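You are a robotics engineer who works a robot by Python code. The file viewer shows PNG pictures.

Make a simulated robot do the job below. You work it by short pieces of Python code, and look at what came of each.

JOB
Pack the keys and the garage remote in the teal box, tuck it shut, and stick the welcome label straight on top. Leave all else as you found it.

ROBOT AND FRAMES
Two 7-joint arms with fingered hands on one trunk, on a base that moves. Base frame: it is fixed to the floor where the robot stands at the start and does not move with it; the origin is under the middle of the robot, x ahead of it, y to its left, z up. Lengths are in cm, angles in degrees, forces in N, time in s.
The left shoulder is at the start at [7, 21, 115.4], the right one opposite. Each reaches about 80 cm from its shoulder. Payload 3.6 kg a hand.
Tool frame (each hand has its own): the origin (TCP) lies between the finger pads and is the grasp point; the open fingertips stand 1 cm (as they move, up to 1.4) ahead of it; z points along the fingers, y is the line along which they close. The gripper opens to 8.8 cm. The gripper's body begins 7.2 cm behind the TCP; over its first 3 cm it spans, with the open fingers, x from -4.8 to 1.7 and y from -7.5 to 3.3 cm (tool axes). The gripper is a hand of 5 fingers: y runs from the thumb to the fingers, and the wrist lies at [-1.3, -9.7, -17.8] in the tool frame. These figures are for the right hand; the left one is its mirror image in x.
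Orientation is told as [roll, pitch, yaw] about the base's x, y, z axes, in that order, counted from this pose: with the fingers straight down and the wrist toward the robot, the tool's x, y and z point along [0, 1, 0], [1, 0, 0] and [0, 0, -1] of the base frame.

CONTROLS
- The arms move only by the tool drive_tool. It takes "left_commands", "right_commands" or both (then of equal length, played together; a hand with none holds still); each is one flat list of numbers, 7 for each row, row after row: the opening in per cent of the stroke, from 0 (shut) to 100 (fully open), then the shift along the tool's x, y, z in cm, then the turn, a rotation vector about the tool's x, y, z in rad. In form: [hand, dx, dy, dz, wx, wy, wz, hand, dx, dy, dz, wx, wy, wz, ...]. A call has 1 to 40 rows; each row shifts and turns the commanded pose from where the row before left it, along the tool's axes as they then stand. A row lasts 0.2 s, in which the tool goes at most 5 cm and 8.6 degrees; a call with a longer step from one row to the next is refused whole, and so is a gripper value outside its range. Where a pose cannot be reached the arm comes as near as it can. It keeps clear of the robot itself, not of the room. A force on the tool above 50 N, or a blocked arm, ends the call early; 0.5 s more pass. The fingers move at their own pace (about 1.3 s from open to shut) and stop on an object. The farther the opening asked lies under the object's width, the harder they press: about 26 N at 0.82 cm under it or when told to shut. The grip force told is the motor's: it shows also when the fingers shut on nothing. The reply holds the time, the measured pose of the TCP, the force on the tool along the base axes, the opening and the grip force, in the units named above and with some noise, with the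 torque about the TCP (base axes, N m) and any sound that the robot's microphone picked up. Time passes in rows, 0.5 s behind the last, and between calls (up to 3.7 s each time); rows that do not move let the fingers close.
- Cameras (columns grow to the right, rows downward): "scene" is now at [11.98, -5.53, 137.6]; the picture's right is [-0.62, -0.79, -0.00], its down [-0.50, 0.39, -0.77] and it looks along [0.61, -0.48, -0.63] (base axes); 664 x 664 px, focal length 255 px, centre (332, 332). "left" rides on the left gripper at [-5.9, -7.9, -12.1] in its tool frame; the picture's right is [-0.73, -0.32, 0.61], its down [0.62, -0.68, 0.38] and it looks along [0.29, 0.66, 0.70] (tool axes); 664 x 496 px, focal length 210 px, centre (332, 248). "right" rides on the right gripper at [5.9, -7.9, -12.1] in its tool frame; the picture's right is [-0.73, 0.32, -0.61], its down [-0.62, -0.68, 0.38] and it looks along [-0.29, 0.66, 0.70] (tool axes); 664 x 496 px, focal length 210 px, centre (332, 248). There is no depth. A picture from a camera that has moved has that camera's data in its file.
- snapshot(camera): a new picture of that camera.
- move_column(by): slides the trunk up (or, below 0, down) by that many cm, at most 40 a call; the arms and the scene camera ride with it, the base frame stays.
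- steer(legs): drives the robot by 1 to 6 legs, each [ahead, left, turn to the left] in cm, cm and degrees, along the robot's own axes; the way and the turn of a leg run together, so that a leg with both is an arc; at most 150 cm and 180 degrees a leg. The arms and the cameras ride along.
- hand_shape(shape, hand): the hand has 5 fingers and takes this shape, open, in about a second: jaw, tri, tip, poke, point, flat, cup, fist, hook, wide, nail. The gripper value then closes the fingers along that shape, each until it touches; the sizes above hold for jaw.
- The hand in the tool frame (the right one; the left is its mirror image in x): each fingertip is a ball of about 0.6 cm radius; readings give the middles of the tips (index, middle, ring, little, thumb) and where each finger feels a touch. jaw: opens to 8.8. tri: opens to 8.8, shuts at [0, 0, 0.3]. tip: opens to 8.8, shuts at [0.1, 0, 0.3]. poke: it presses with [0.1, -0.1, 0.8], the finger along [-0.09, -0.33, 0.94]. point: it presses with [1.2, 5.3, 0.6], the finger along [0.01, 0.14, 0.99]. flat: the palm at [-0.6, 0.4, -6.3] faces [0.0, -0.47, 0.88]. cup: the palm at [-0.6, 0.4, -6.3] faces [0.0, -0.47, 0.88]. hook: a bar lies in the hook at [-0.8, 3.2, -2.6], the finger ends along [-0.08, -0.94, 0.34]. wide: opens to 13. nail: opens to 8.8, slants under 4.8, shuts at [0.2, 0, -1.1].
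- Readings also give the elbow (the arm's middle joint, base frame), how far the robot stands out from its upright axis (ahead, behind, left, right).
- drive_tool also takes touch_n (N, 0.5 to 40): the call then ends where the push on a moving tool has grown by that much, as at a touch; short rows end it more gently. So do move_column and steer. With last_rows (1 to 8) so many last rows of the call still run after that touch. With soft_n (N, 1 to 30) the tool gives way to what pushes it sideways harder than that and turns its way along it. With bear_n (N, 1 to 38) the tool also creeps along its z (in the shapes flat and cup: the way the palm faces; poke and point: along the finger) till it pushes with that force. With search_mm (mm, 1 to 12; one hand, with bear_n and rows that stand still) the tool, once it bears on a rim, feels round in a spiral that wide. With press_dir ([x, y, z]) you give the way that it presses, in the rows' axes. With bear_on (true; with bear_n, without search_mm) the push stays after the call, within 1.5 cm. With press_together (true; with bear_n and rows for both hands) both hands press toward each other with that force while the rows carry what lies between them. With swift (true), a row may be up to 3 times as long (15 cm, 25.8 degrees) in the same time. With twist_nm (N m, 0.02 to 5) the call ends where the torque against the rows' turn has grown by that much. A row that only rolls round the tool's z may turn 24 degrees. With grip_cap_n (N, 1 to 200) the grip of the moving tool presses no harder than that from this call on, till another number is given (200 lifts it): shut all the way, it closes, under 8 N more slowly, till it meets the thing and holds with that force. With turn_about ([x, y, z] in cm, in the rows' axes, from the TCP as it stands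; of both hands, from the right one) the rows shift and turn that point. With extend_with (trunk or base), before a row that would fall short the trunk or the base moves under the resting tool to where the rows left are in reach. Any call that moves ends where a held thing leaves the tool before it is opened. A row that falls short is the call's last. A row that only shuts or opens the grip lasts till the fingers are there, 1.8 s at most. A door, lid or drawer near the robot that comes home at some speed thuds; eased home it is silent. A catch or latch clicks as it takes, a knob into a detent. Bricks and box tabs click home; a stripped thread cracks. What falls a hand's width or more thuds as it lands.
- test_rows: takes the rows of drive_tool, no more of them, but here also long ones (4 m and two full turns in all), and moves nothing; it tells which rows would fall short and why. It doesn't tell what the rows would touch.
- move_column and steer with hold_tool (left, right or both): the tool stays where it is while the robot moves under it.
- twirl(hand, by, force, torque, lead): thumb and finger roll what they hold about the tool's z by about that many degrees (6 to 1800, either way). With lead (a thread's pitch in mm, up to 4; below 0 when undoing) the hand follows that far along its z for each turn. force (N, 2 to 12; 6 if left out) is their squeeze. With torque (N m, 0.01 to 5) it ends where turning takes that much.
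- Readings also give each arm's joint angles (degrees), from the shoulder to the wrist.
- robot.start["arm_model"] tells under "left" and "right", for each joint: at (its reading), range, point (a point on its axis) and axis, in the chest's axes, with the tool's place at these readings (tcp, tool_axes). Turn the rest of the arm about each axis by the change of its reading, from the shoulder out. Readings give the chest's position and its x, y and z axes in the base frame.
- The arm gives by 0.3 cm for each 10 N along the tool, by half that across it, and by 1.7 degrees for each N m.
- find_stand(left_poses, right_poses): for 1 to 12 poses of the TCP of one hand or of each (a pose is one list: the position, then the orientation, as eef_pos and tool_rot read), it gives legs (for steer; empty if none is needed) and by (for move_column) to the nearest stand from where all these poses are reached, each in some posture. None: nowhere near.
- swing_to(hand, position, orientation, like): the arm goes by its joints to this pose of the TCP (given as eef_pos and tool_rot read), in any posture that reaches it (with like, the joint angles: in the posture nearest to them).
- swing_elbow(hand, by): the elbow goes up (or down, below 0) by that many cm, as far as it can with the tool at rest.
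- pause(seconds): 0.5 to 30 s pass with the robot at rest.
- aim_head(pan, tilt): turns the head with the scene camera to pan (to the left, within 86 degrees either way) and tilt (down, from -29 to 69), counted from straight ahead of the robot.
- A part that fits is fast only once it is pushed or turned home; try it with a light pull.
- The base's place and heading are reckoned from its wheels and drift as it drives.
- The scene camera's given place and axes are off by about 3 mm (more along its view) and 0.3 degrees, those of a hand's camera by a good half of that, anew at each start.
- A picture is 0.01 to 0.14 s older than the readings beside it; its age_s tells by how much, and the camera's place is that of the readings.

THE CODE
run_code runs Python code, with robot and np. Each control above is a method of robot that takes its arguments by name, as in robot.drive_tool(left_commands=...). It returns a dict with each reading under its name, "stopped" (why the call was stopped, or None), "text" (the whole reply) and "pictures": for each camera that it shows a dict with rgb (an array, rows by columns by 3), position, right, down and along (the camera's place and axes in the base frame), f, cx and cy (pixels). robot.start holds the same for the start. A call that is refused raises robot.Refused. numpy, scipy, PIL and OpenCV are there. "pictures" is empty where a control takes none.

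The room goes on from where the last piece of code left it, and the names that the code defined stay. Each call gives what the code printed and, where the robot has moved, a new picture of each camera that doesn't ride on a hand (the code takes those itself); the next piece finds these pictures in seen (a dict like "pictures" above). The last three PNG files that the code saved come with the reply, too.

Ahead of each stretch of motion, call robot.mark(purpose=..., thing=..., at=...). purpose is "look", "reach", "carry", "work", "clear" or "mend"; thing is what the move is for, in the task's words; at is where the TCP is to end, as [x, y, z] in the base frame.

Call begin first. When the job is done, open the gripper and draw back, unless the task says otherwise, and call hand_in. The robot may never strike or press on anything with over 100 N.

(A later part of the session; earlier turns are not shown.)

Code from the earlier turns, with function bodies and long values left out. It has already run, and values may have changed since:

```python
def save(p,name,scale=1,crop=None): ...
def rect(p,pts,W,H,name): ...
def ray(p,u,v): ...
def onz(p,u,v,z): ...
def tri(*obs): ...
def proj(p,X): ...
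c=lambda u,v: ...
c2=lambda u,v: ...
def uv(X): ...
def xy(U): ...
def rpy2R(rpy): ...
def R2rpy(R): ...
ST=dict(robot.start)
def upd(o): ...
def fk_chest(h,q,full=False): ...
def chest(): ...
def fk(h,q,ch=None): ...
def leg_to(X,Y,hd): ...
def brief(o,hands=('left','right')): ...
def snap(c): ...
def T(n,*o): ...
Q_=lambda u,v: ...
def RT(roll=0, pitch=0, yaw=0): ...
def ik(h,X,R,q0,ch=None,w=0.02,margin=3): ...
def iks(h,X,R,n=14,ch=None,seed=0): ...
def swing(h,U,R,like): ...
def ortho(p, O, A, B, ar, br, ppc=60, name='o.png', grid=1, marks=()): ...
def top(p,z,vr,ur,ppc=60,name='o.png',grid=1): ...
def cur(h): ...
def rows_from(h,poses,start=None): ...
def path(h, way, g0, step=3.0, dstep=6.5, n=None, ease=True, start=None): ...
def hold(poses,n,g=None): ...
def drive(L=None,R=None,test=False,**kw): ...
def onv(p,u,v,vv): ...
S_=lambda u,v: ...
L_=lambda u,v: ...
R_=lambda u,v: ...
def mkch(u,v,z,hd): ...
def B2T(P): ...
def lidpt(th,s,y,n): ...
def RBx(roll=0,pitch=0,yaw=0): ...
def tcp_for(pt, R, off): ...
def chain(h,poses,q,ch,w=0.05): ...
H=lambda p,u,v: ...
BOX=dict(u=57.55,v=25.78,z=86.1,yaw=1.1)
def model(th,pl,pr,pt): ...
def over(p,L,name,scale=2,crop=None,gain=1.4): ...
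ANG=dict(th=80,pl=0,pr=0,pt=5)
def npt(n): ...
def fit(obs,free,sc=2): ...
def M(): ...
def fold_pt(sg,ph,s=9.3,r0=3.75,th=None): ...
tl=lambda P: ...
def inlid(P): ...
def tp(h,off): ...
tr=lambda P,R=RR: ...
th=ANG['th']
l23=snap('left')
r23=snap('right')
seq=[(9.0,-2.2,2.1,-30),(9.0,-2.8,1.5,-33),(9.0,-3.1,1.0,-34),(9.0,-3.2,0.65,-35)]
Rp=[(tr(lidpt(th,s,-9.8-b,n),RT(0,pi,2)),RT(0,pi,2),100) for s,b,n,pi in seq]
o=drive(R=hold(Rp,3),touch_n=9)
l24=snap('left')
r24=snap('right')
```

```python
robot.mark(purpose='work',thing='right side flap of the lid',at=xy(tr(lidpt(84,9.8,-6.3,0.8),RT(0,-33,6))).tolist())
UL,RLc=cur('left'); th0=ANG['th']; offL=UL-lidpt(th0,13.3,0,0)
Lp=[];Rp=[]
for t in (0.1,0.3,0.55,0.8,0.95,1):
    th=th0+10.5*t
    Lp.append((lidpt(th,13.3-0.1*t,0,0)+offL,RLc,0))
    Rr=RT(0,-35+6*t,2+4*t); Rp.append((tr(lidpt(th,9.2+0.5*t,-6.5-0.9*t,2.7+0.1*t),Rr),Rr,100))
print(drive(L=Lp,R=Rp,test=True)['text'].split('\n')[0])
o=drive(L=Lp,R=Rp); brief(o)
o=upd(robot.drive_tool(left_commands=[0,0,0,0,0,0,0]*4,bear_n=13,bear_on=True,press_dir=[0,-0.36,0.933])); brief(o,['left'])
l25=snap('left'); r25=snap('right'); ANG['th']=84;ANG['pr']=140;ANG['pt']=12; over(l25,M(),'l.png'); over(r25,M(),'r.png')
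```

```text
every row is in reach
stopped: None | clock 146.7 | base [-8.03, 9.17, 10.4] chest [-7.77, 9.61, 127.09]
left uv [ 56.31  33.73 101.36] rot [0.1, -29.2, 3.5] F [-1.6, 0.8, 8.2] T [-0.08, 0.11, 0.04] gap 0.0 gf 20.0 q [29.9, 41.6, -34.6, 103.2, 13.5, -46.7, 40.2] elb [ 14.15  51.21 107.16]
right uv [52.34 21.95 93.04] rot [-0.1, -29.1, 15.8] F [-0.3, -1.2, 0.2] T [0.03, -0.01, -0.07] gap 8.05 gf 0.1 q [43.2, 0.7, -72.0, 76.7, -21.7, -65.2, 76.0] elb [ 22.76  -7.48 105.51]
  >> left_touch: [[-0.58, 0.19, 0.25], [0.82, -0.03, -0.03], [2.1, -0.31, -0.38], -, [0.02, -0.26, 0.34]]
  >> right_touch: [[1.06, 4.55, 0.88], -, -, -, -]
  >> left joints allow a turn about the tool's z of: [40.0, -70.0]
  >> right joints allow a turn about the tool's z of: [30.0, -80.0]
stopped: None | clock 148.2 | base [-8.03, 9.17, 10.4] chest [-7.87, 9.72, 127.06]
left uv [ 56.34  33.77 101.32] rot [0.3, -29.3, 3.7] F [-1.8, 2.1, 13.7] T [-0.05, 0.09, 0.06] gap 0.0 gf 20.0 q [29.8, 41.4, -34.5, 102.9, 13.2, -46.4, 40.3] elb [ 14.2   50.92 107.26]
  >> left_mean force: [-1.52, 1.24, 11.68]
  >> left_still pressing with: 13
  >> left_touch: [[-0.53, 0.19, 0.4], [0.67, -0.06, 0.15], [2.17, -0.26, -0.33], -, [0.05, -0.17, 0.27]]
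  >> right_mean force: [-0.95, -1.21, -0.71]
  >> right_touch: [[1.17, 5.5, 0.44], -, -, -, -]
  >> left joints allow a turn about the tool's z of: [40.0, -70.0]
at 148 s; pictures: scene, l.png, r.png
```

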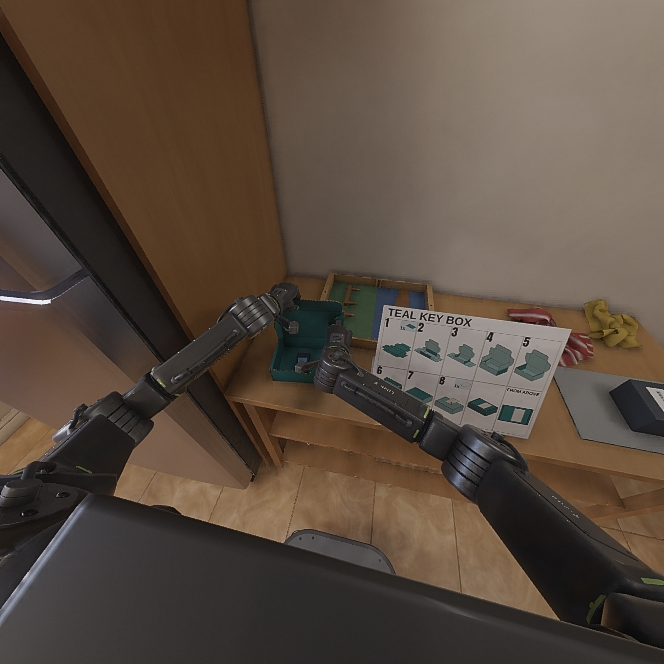

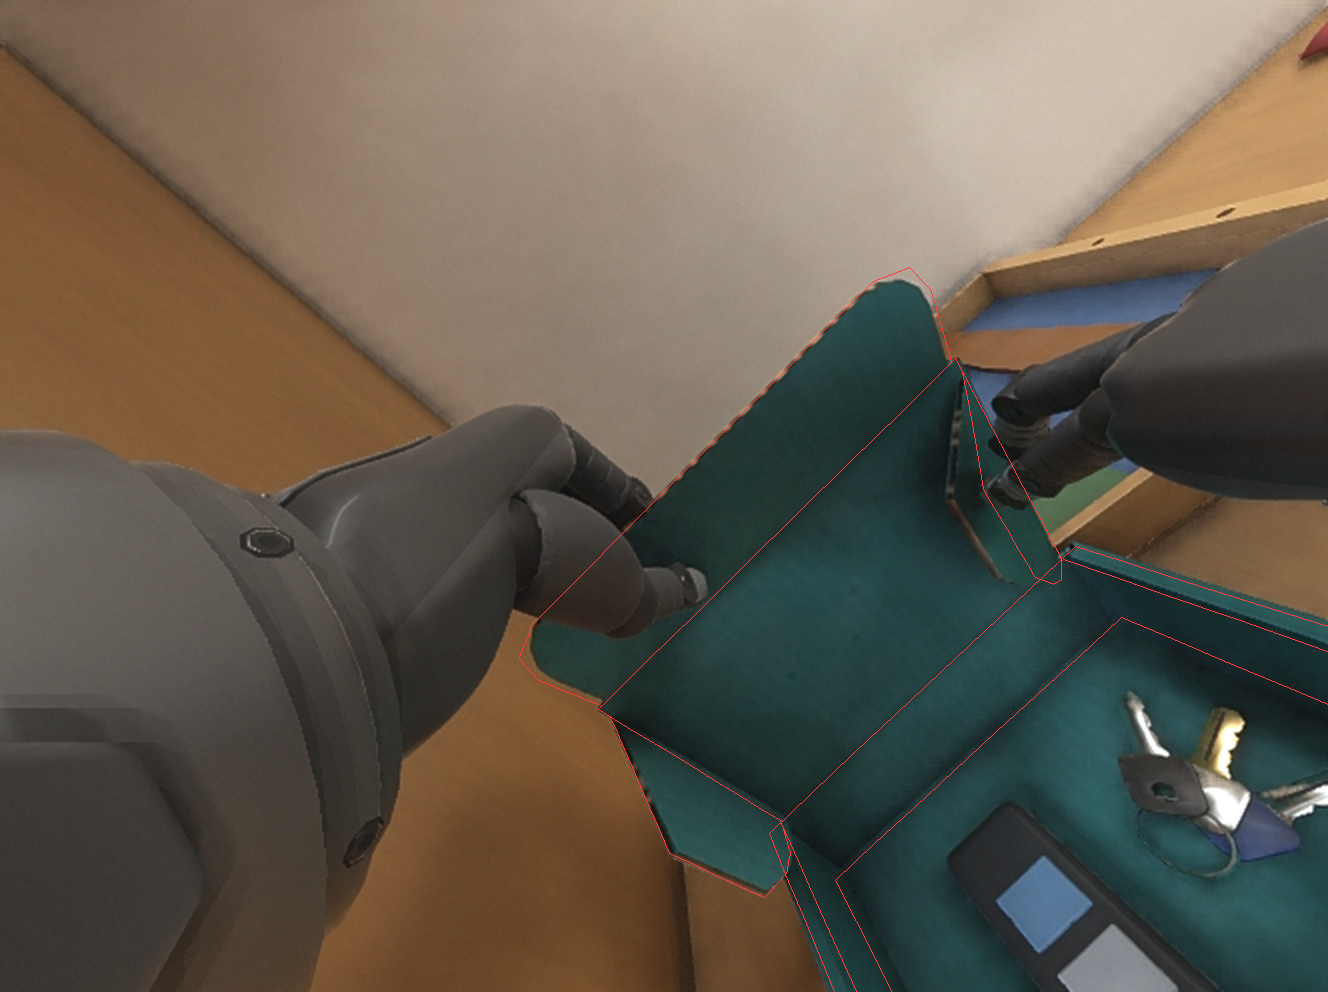

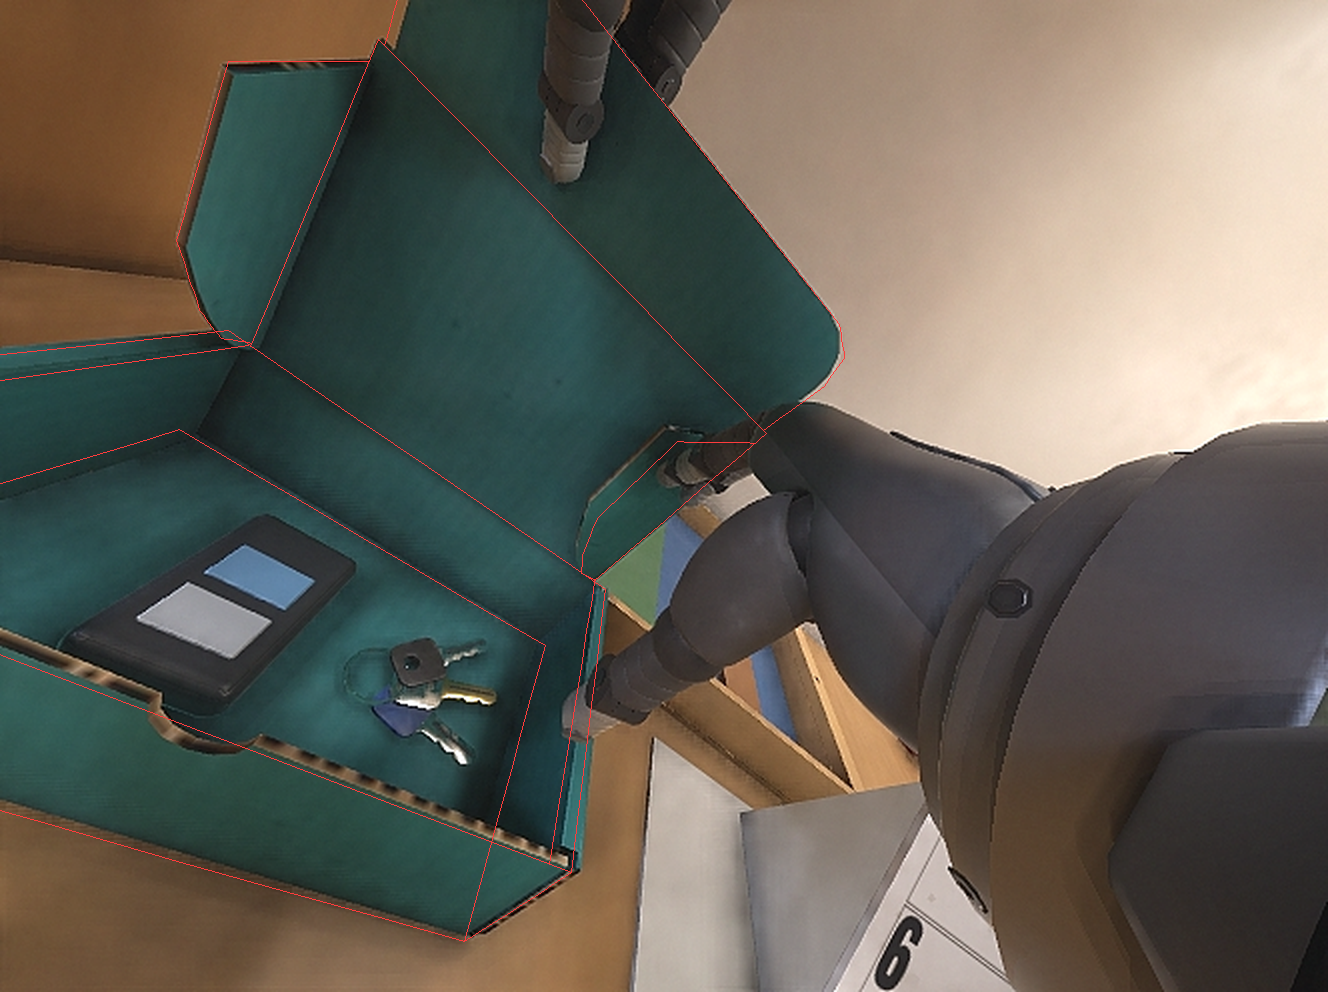

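```python
th=84; Rr=RT(0,-30,7)
Rp=[(tr(lidpt(th,9.7,y,n),Rr),Rr,100) for y,n in [(-7.1,2.3),(-6.8,1.8),(-6.6,1.35),(-6.5,1.0),(-6.45,0.8)]]
o=drive(R=hold(Rp,2),touch_n=8); brief(o)
l26=snap('left'); r26=snap('right'); ANG['pr']=174; over(l26,M(),'l.png'); over(r26,M(),'r.png')
```

```text
stopped: None | clock 150.2 | base [-8.03, 9.16, 10.4] chest [-7.84, 9.52, 127.03]
left uv [ 56.43  33.62 101.26] rot [0.2, -29.5, 3.5] F [-1.6, -0.7, 11.7] T [-0.05, 0.07, 0.08] gap 0.0 gf 20.2 q [29.7, 41.3, -34.5, 102.7, 13.0, -46.1, 40.4] elb [ 14.29  50.8  107.57]
right uv [54.08 22.83 93.5 ] rot [0.0, -29.6, 16.4] F [-0.7, -1.7, -0.4] T [0.06, -0.03, -0.02] gap 8.05 gf 0.1 q [45.1, -2.0, -71.3, 70.8, -21.6, -61.6, 76.2] elb [ 23.28  -6.14 106.27]
  >> left_mean force: [-0.91, 0.21, 11.49]
  >> left_still pressing with: 13
  >> left_touch: [[-0.6, 0.32, 0.39], [0.59, -0.07, 0.13], [2.11, -0.46, -0.35], -, [-0.11, -0.19, 0.25]]
  >> right_mean force: [-1.62, -1.67, -0.29]
  >> right_touch: [[1.28, 5.34, 0.56], -, -, -, -]
  >> right joints allow a turn about the tool's z of: [30.0, -70.0]
at 152 s; pictures: scene, l.png, r.png
```

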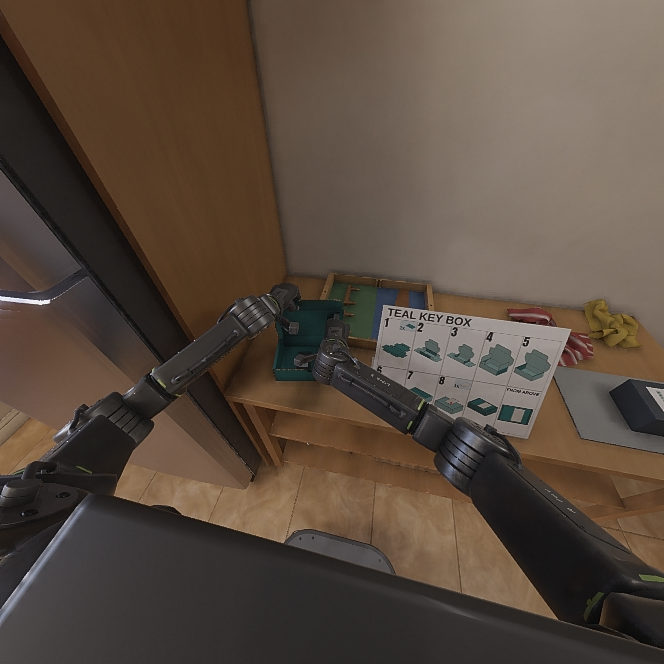

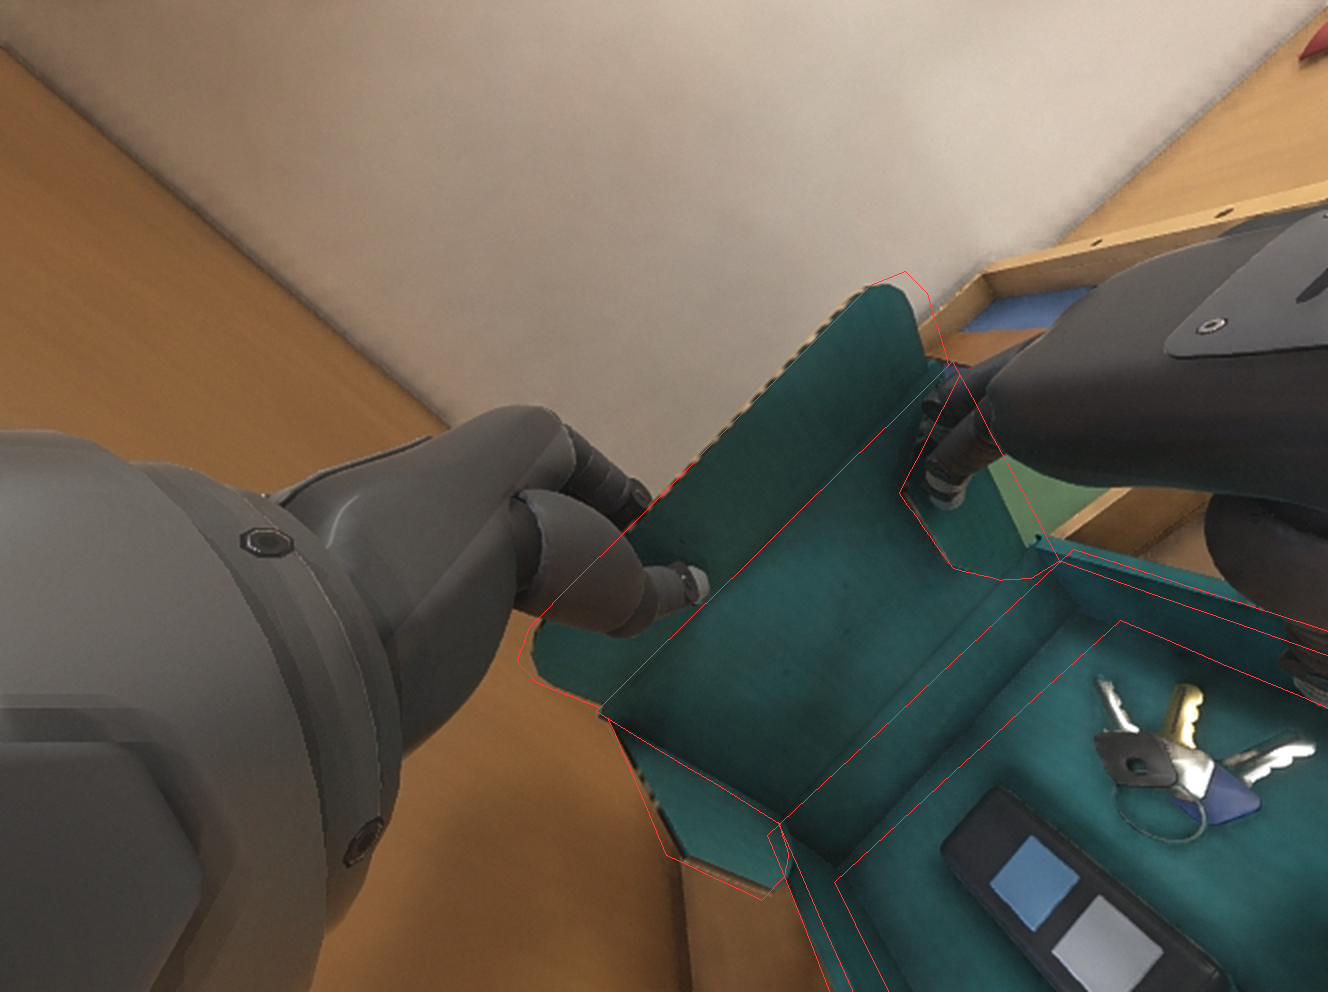

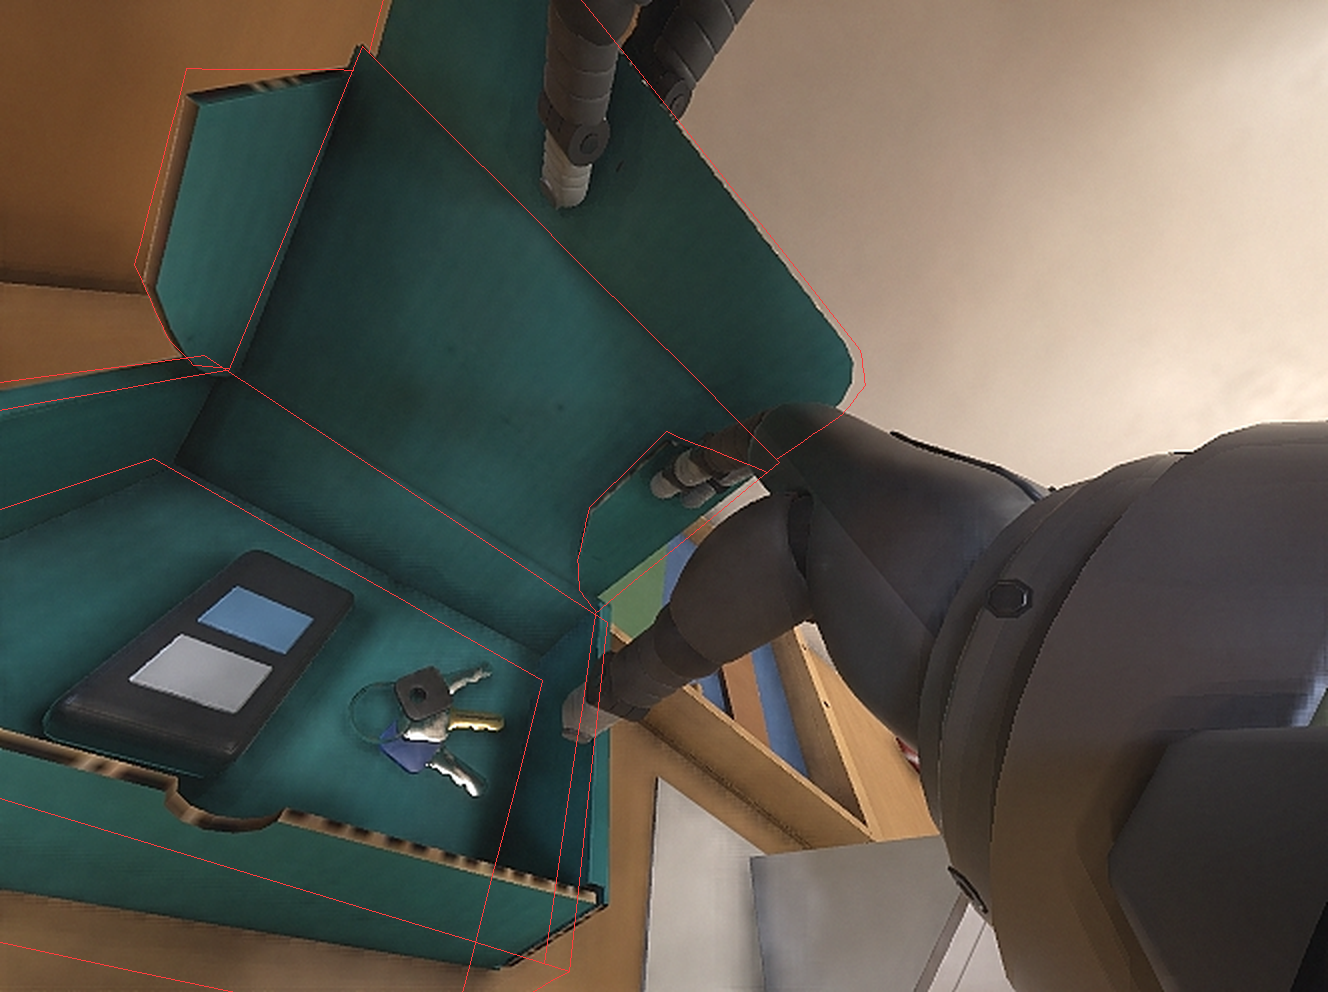

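```python
BOX['yaw']=12;ANG['pr']=165
fit([(l26,'tcR',933,359),(l26,'tcL',597,716),(l26,'wtR',906,492),(l26,'wmR',949,564),(l26,'wtL',684,858),(l26,'wmL',773,891),(l26,'BRt',1041,535),
     (r26,'FRb',499,969),(r26,'FRt',608,905),(r26,'BRt',611,602),(r26,'tcL',358,42),(r26,'wtL',193,97),(r26,'wmL',147,287),(r26,'wtR',668,437),(r26,'wmR',590,511)],['u','v','yaw','th','pl','pr'])
print('tips',[inlid(tp('right',t)) for t in ST['right_fingertips']],ST['right_fingertips'])
print('pinch',inlid(cur('left')[0]),npt('BRb'),npt('BLb'))
print('tray front bottom',[uv(onz(r26,u/2,v/2,80.05)) for u,v in [(648,718),(740,800),(800,850)]])
over(l26,M(),'l.png'); over(r26,M(),'r.png')
```

```text
{'u': 59.96, 'v': 31.01, 'z': 86.1, 'yaw': 13.31, 'th': 81.55, 'pl': 92.07, 'pr': 166.7, 'pt': 12} res px [1.2 0.7 1.2 1.2 0.8 2.9 1.6 1.1 1.8 1.3 0.5 1.1 1.4 0.7 1.4]
tips [array([ 9.98, -6.36,  1.72]), array([ 9.95, -7.75,  1.67]), array([12.52, -8.35,  8.89]), array([13.01, -9.27,  9.29]), array([ 6.55, -6.11, 11.03])] [[0.74, 4.91, 0.24], [-0.64, 5.08, 0.36], [-2.07, -0.63, -4.59], [-3.04, -0.73, -5.13], [0.02, -4.99, 0.09]]
pinch [15.41  3.35  0.58] [62.45 20.5  80.05] [57.48 41.52 80.05]
tray front bottom [array([63.87, 11.88, 80.05]), array([63.07,  2.41, 80.05]), array([62.81, -4.19, 80.05])]
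at 152 s; pictures: l.png, r.png
```

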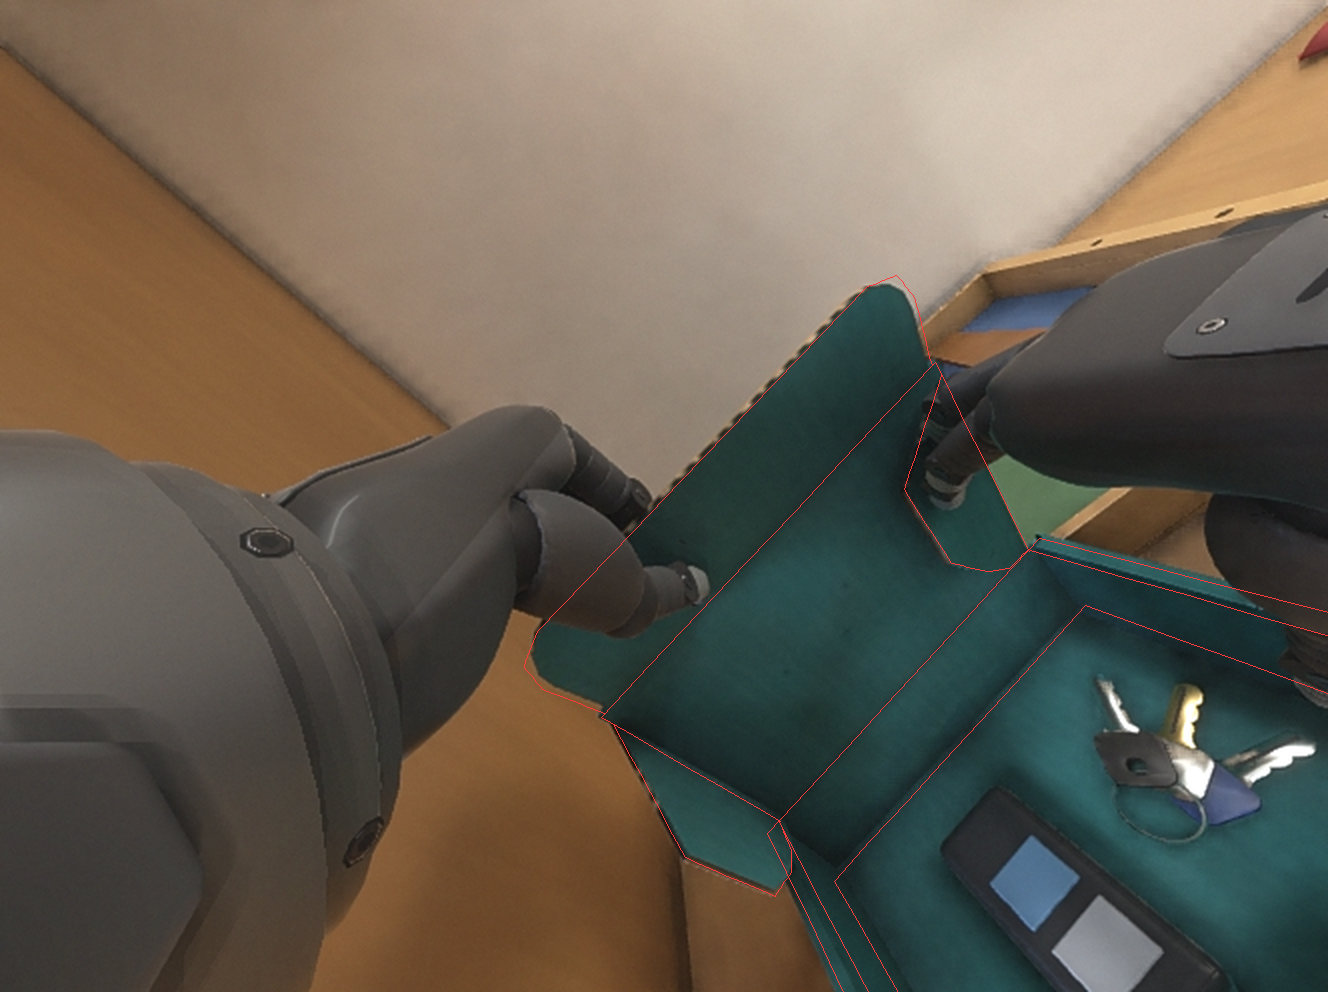

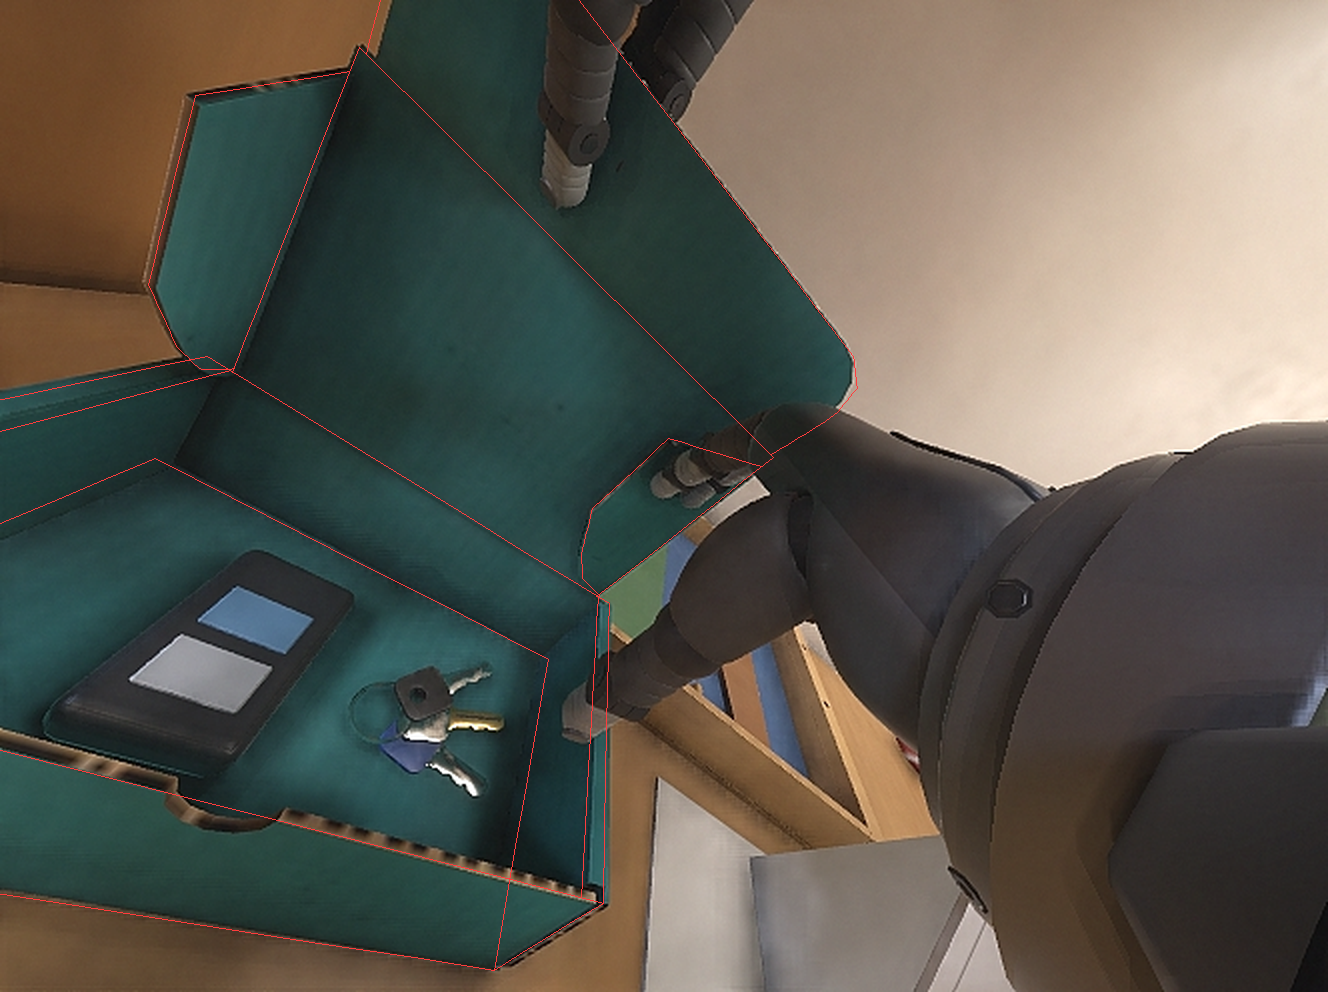

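```python
th=ANG['th']; Rr=RT(0,-30,7)
Rp=[(tr(lidpt(th,10.0,y,n),Rr),Rr,100) for y,n in [(-6.4,1.4),(-6.45,1.1),(-6.5,0.9)]]
o=drive(R=hold(Rp,1),touch_n=6); brief(o)
l27=snap('left'); r27=snap('right'); ANG['pr']=175; over(l27,M(),'a.png',3,(380,130,664,400))
robot.mark(purpose='clear',thing='right side flap of the lid',at=xy([45,16.5,92.5]).tolist())
seq=[(10.0,-2.9,1.9,-30),(10.0,-2.0,2.9,-29),(10.0,-0.9,3.5,-28),(10.0,0.4,3.9,-27),(10.0,1.6,4.2,-27),(9.8,2.2,5.4,-27)]
Rp=[(tr(lidpt(th,s,-9.8-b,n),RT(0,pi,7)),RT(0,pi,7),100) for s,b,n,pi in seq]
o=drive(R=Rp); brief(o)
l28=snap('left'); r28=snap('right'); ANG['pr']=93; over(l28,M(),'l.png'); over(r28,M(),'r.png')
```

```text
stopped: stopped in row 3 (right hand): the force on the tool changed by as much as was asked; the commanded pose now lies on the row's line, as far along as the tool got | clock 153.1 | base [-8.03, 9.17, 10.4] chest [-7.76, 9.52, 126.97]
left uv [ 56.37  33.63 101.34] rot [0.2, -29.5, 3.6] F [0.6, 1.2, 12.2] T [-0.06, 0.02, 0.08] gap 0.0 gf 20.2 q [29.7, 41.3, -34.5, 102.6, 12.9, -46.0, 40.3] elb [ 14.31  51.13 107.23]
right uv [54.29 22.95 93.46] rot [0.1, -30.3, 16.3] F [-2.7, -2.7, -0.8] T [-0.01, 0.0, -0.05] gap 8.8 gf 0.1 q [47.0, -1.8, -74.2, 69.9, -20.6, -61.8, 79.1] elb [ 23.88  -6.3  106.62]
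  >> left_still pressing with: 13
  >> left_touch: [[-0.57, 0.33, 0.38], [0.78, -0.14, 0.12], [2.14, -0.5, -0.2], -, [-0.04, -0.03, 0.21]]
  >> right_touch: [[1.05, 5.52, 0.61], -, -, -, -]
  >> right joints allow a turn about the tool's z of: [30.0, -80.0]
  >> stopped in row 3 (right hand): the force on the tool changed by as much as was asked; the commanded pose now lies on the row's line, as far along as the tool got
stopped: None | clock 154.8 | base [-8.03, 9.17, 10.4] chest [-7.9, 9.59, 126.8]
left uv [ 56.32  33.62 101.18] rot [0.1, -29.4, 3.5] F [-1.6, -0.6, 13.3] T [-0.08, 0.04, 0.02] gap 0.0 gf 20.0 q [29.7, 41.3, -34.5, 102.8, 13.0, -46.2, 40.4] elb [ 14.27  50.93 107.22]
right uv [51.99 16.65 92.62] rot [-0.3, -27.1, 17.1] F [-0.4, -0.1, -0.3] T [0.0, 0.0, -0.02] gap 8.66 gf 0.1 q [44.0, 11.2, -73.3, 86.7, -15.7, -65.1, 75.0] elb [ 23.09 -13.39 105.31]
  >> left_still pressing with: 13
  >> left_touch: [[-0.58, 0.27, 0.36], [0.81, -0.15, 0.14], [2.04, -0.5, -0.34], -, [-0.1, -0.2, 0.22]]
  >> right joints allow a turn about the tool's z of: [40.0, -90.0]
at 155 s; pictures: scene, a.png, l.png, r.png
```

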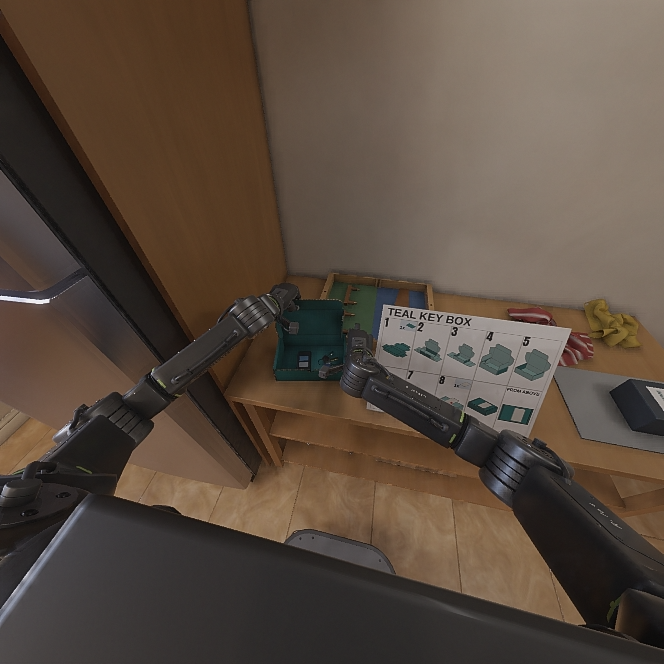

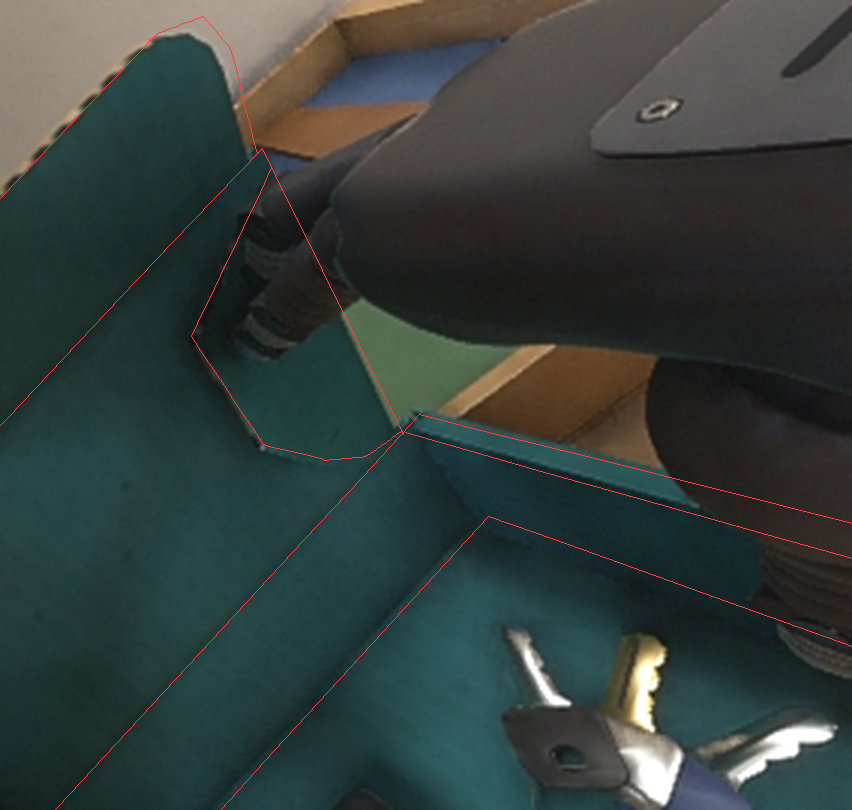

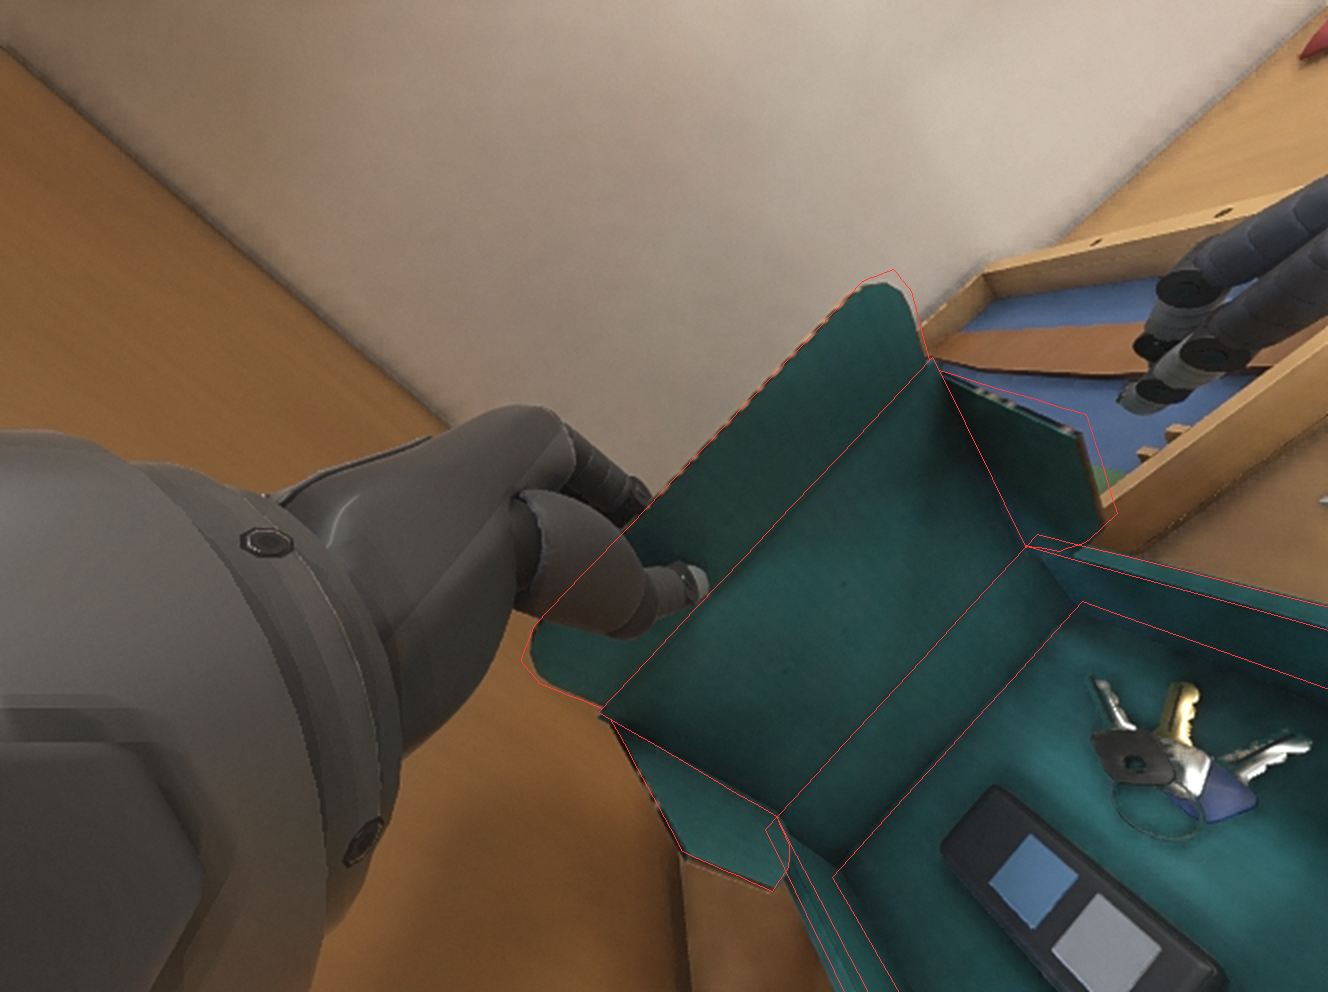

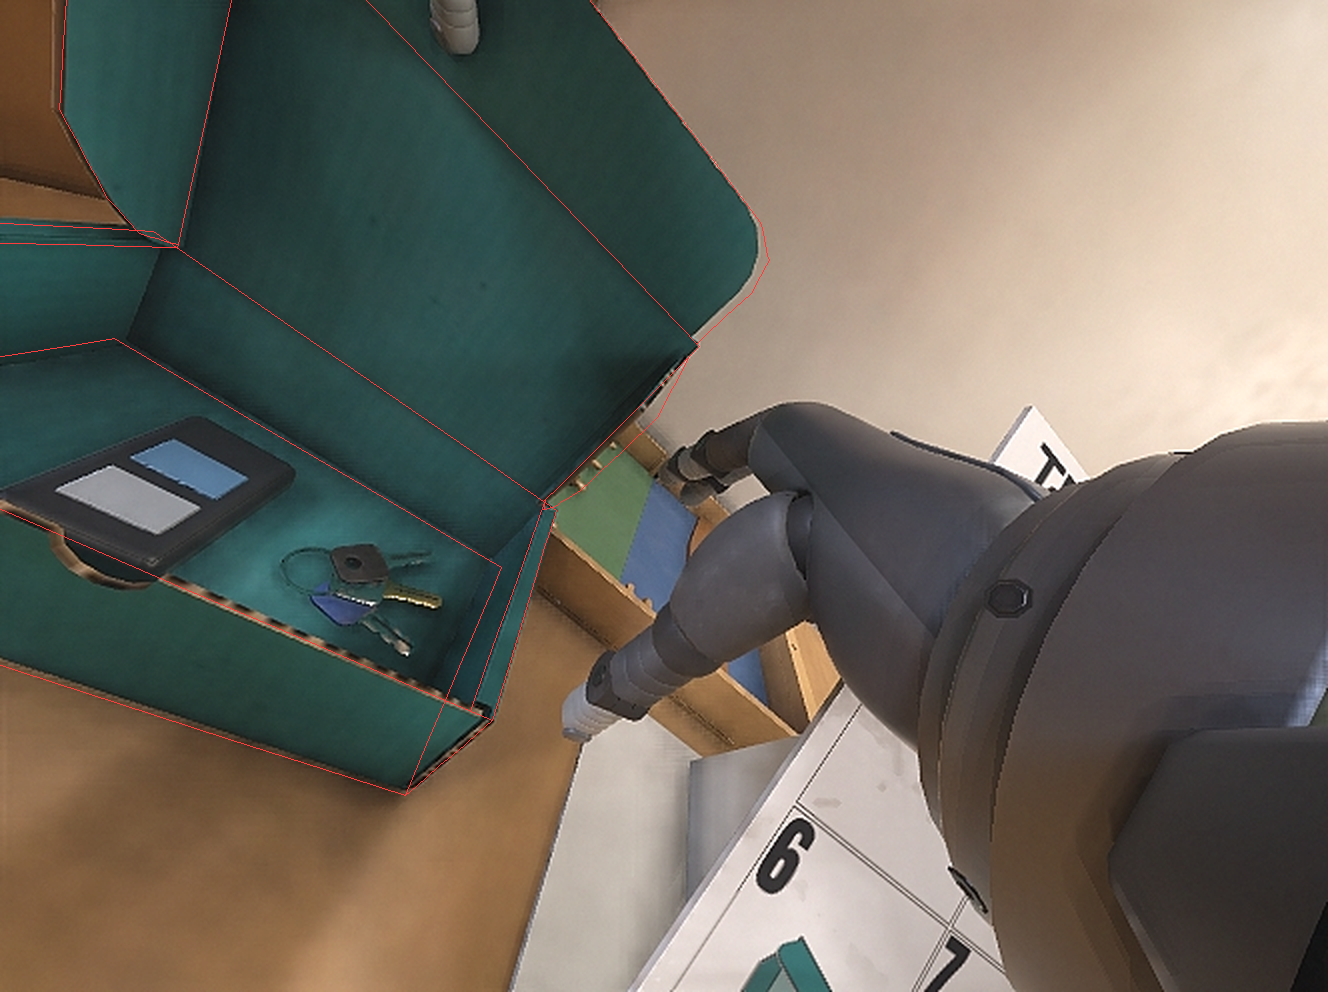

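```python
fit([(l28,'wtR',1080,434),(l28,'wmR',1107,525)],['pr'])
robot.mark(purpose='carry',thing='teal box',at=xy([53.3,29.2,101.6]).tolist())
Rp=path('right',[([44,15.5,93.5],RT(0,-26,8),100),([39,12.5,93.5],RT(0,-26,10),100)],100,step=2.2)
UL,RLc=cur('left')
Lp=[(UL+[0,0,0.15],RLc,0),(UL+[0,0,0.3],RLc,0),(UL+[0,0,0.45],RLc,0),(UL+[-0.2,0,0.5],RLc,0)]
Lp+=path('left',[(UL+[-3.0,-4.4,0.55],RLc,0)],0,step=0.7,start=Lp[-1][:2])
print(drive(L=Lp,R=Rp,test=True)['text'].split('\n')[0])
o=drive(L=Lp,R=Rp); brief(o)
l29=snap('left'); r29=snap('right'); BOX.update(u=56.5,v=26.2,yaw=2); ANG.update(th=84); over(l29,M(),'l.png'); over(r29,M(),'r.png')
```

```text
{'u': 59.96, 'v': 31.01, 'z': 86.1, 'yaw': 13.31, 'th': 81.55, 'pl': 92.07, 'pr': 99.47, 'pt': 12} res px [3.8 0.8]
every row is in reach
stopped: None | clock 158.1 | base [-8.03, 9.17, 10.4] chest [-7.67, 9.77, 126.96]
left uv [ 53.35  29.25 101.09] rot [0.2, -28.9, 3.4] F [0.2, 2.2, 2.5] T [-0.08, 0.0, 0.03] gap 0.0 gf 19.6 q [26.4, 37.7, -35.2, 110.6, 5.9, -53.8, 43.5] elb [ 13.47  49.48 105.3 ]
right uv [39.03 12.53 93.54] rot [0.4, -25.6, 19.0] F [1.2, 0.2, -0.7] T [0.0, 0.0, 0.02] gap 8.66 gf 0.0 q [21.1, 20.8, -64.9, 117.9, -26.1, -74.8, 62.8] elb [ 12.95 -18.75  99.81]
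  >> left_touch: [[-0.53, 0.14, 0.35], [0.86, -0.03, 0.04], [2.24, -0.28, -0.18], -, [-0.05, -0.32, 0.29]]
  >> left joints allow a turn about the tool's z of: [230.0, -60.0]
  >> right joints allow a turn about the tool's z of: [40.0, -300.0]
at 158 s; pictures: scene, l.png, r.png
```

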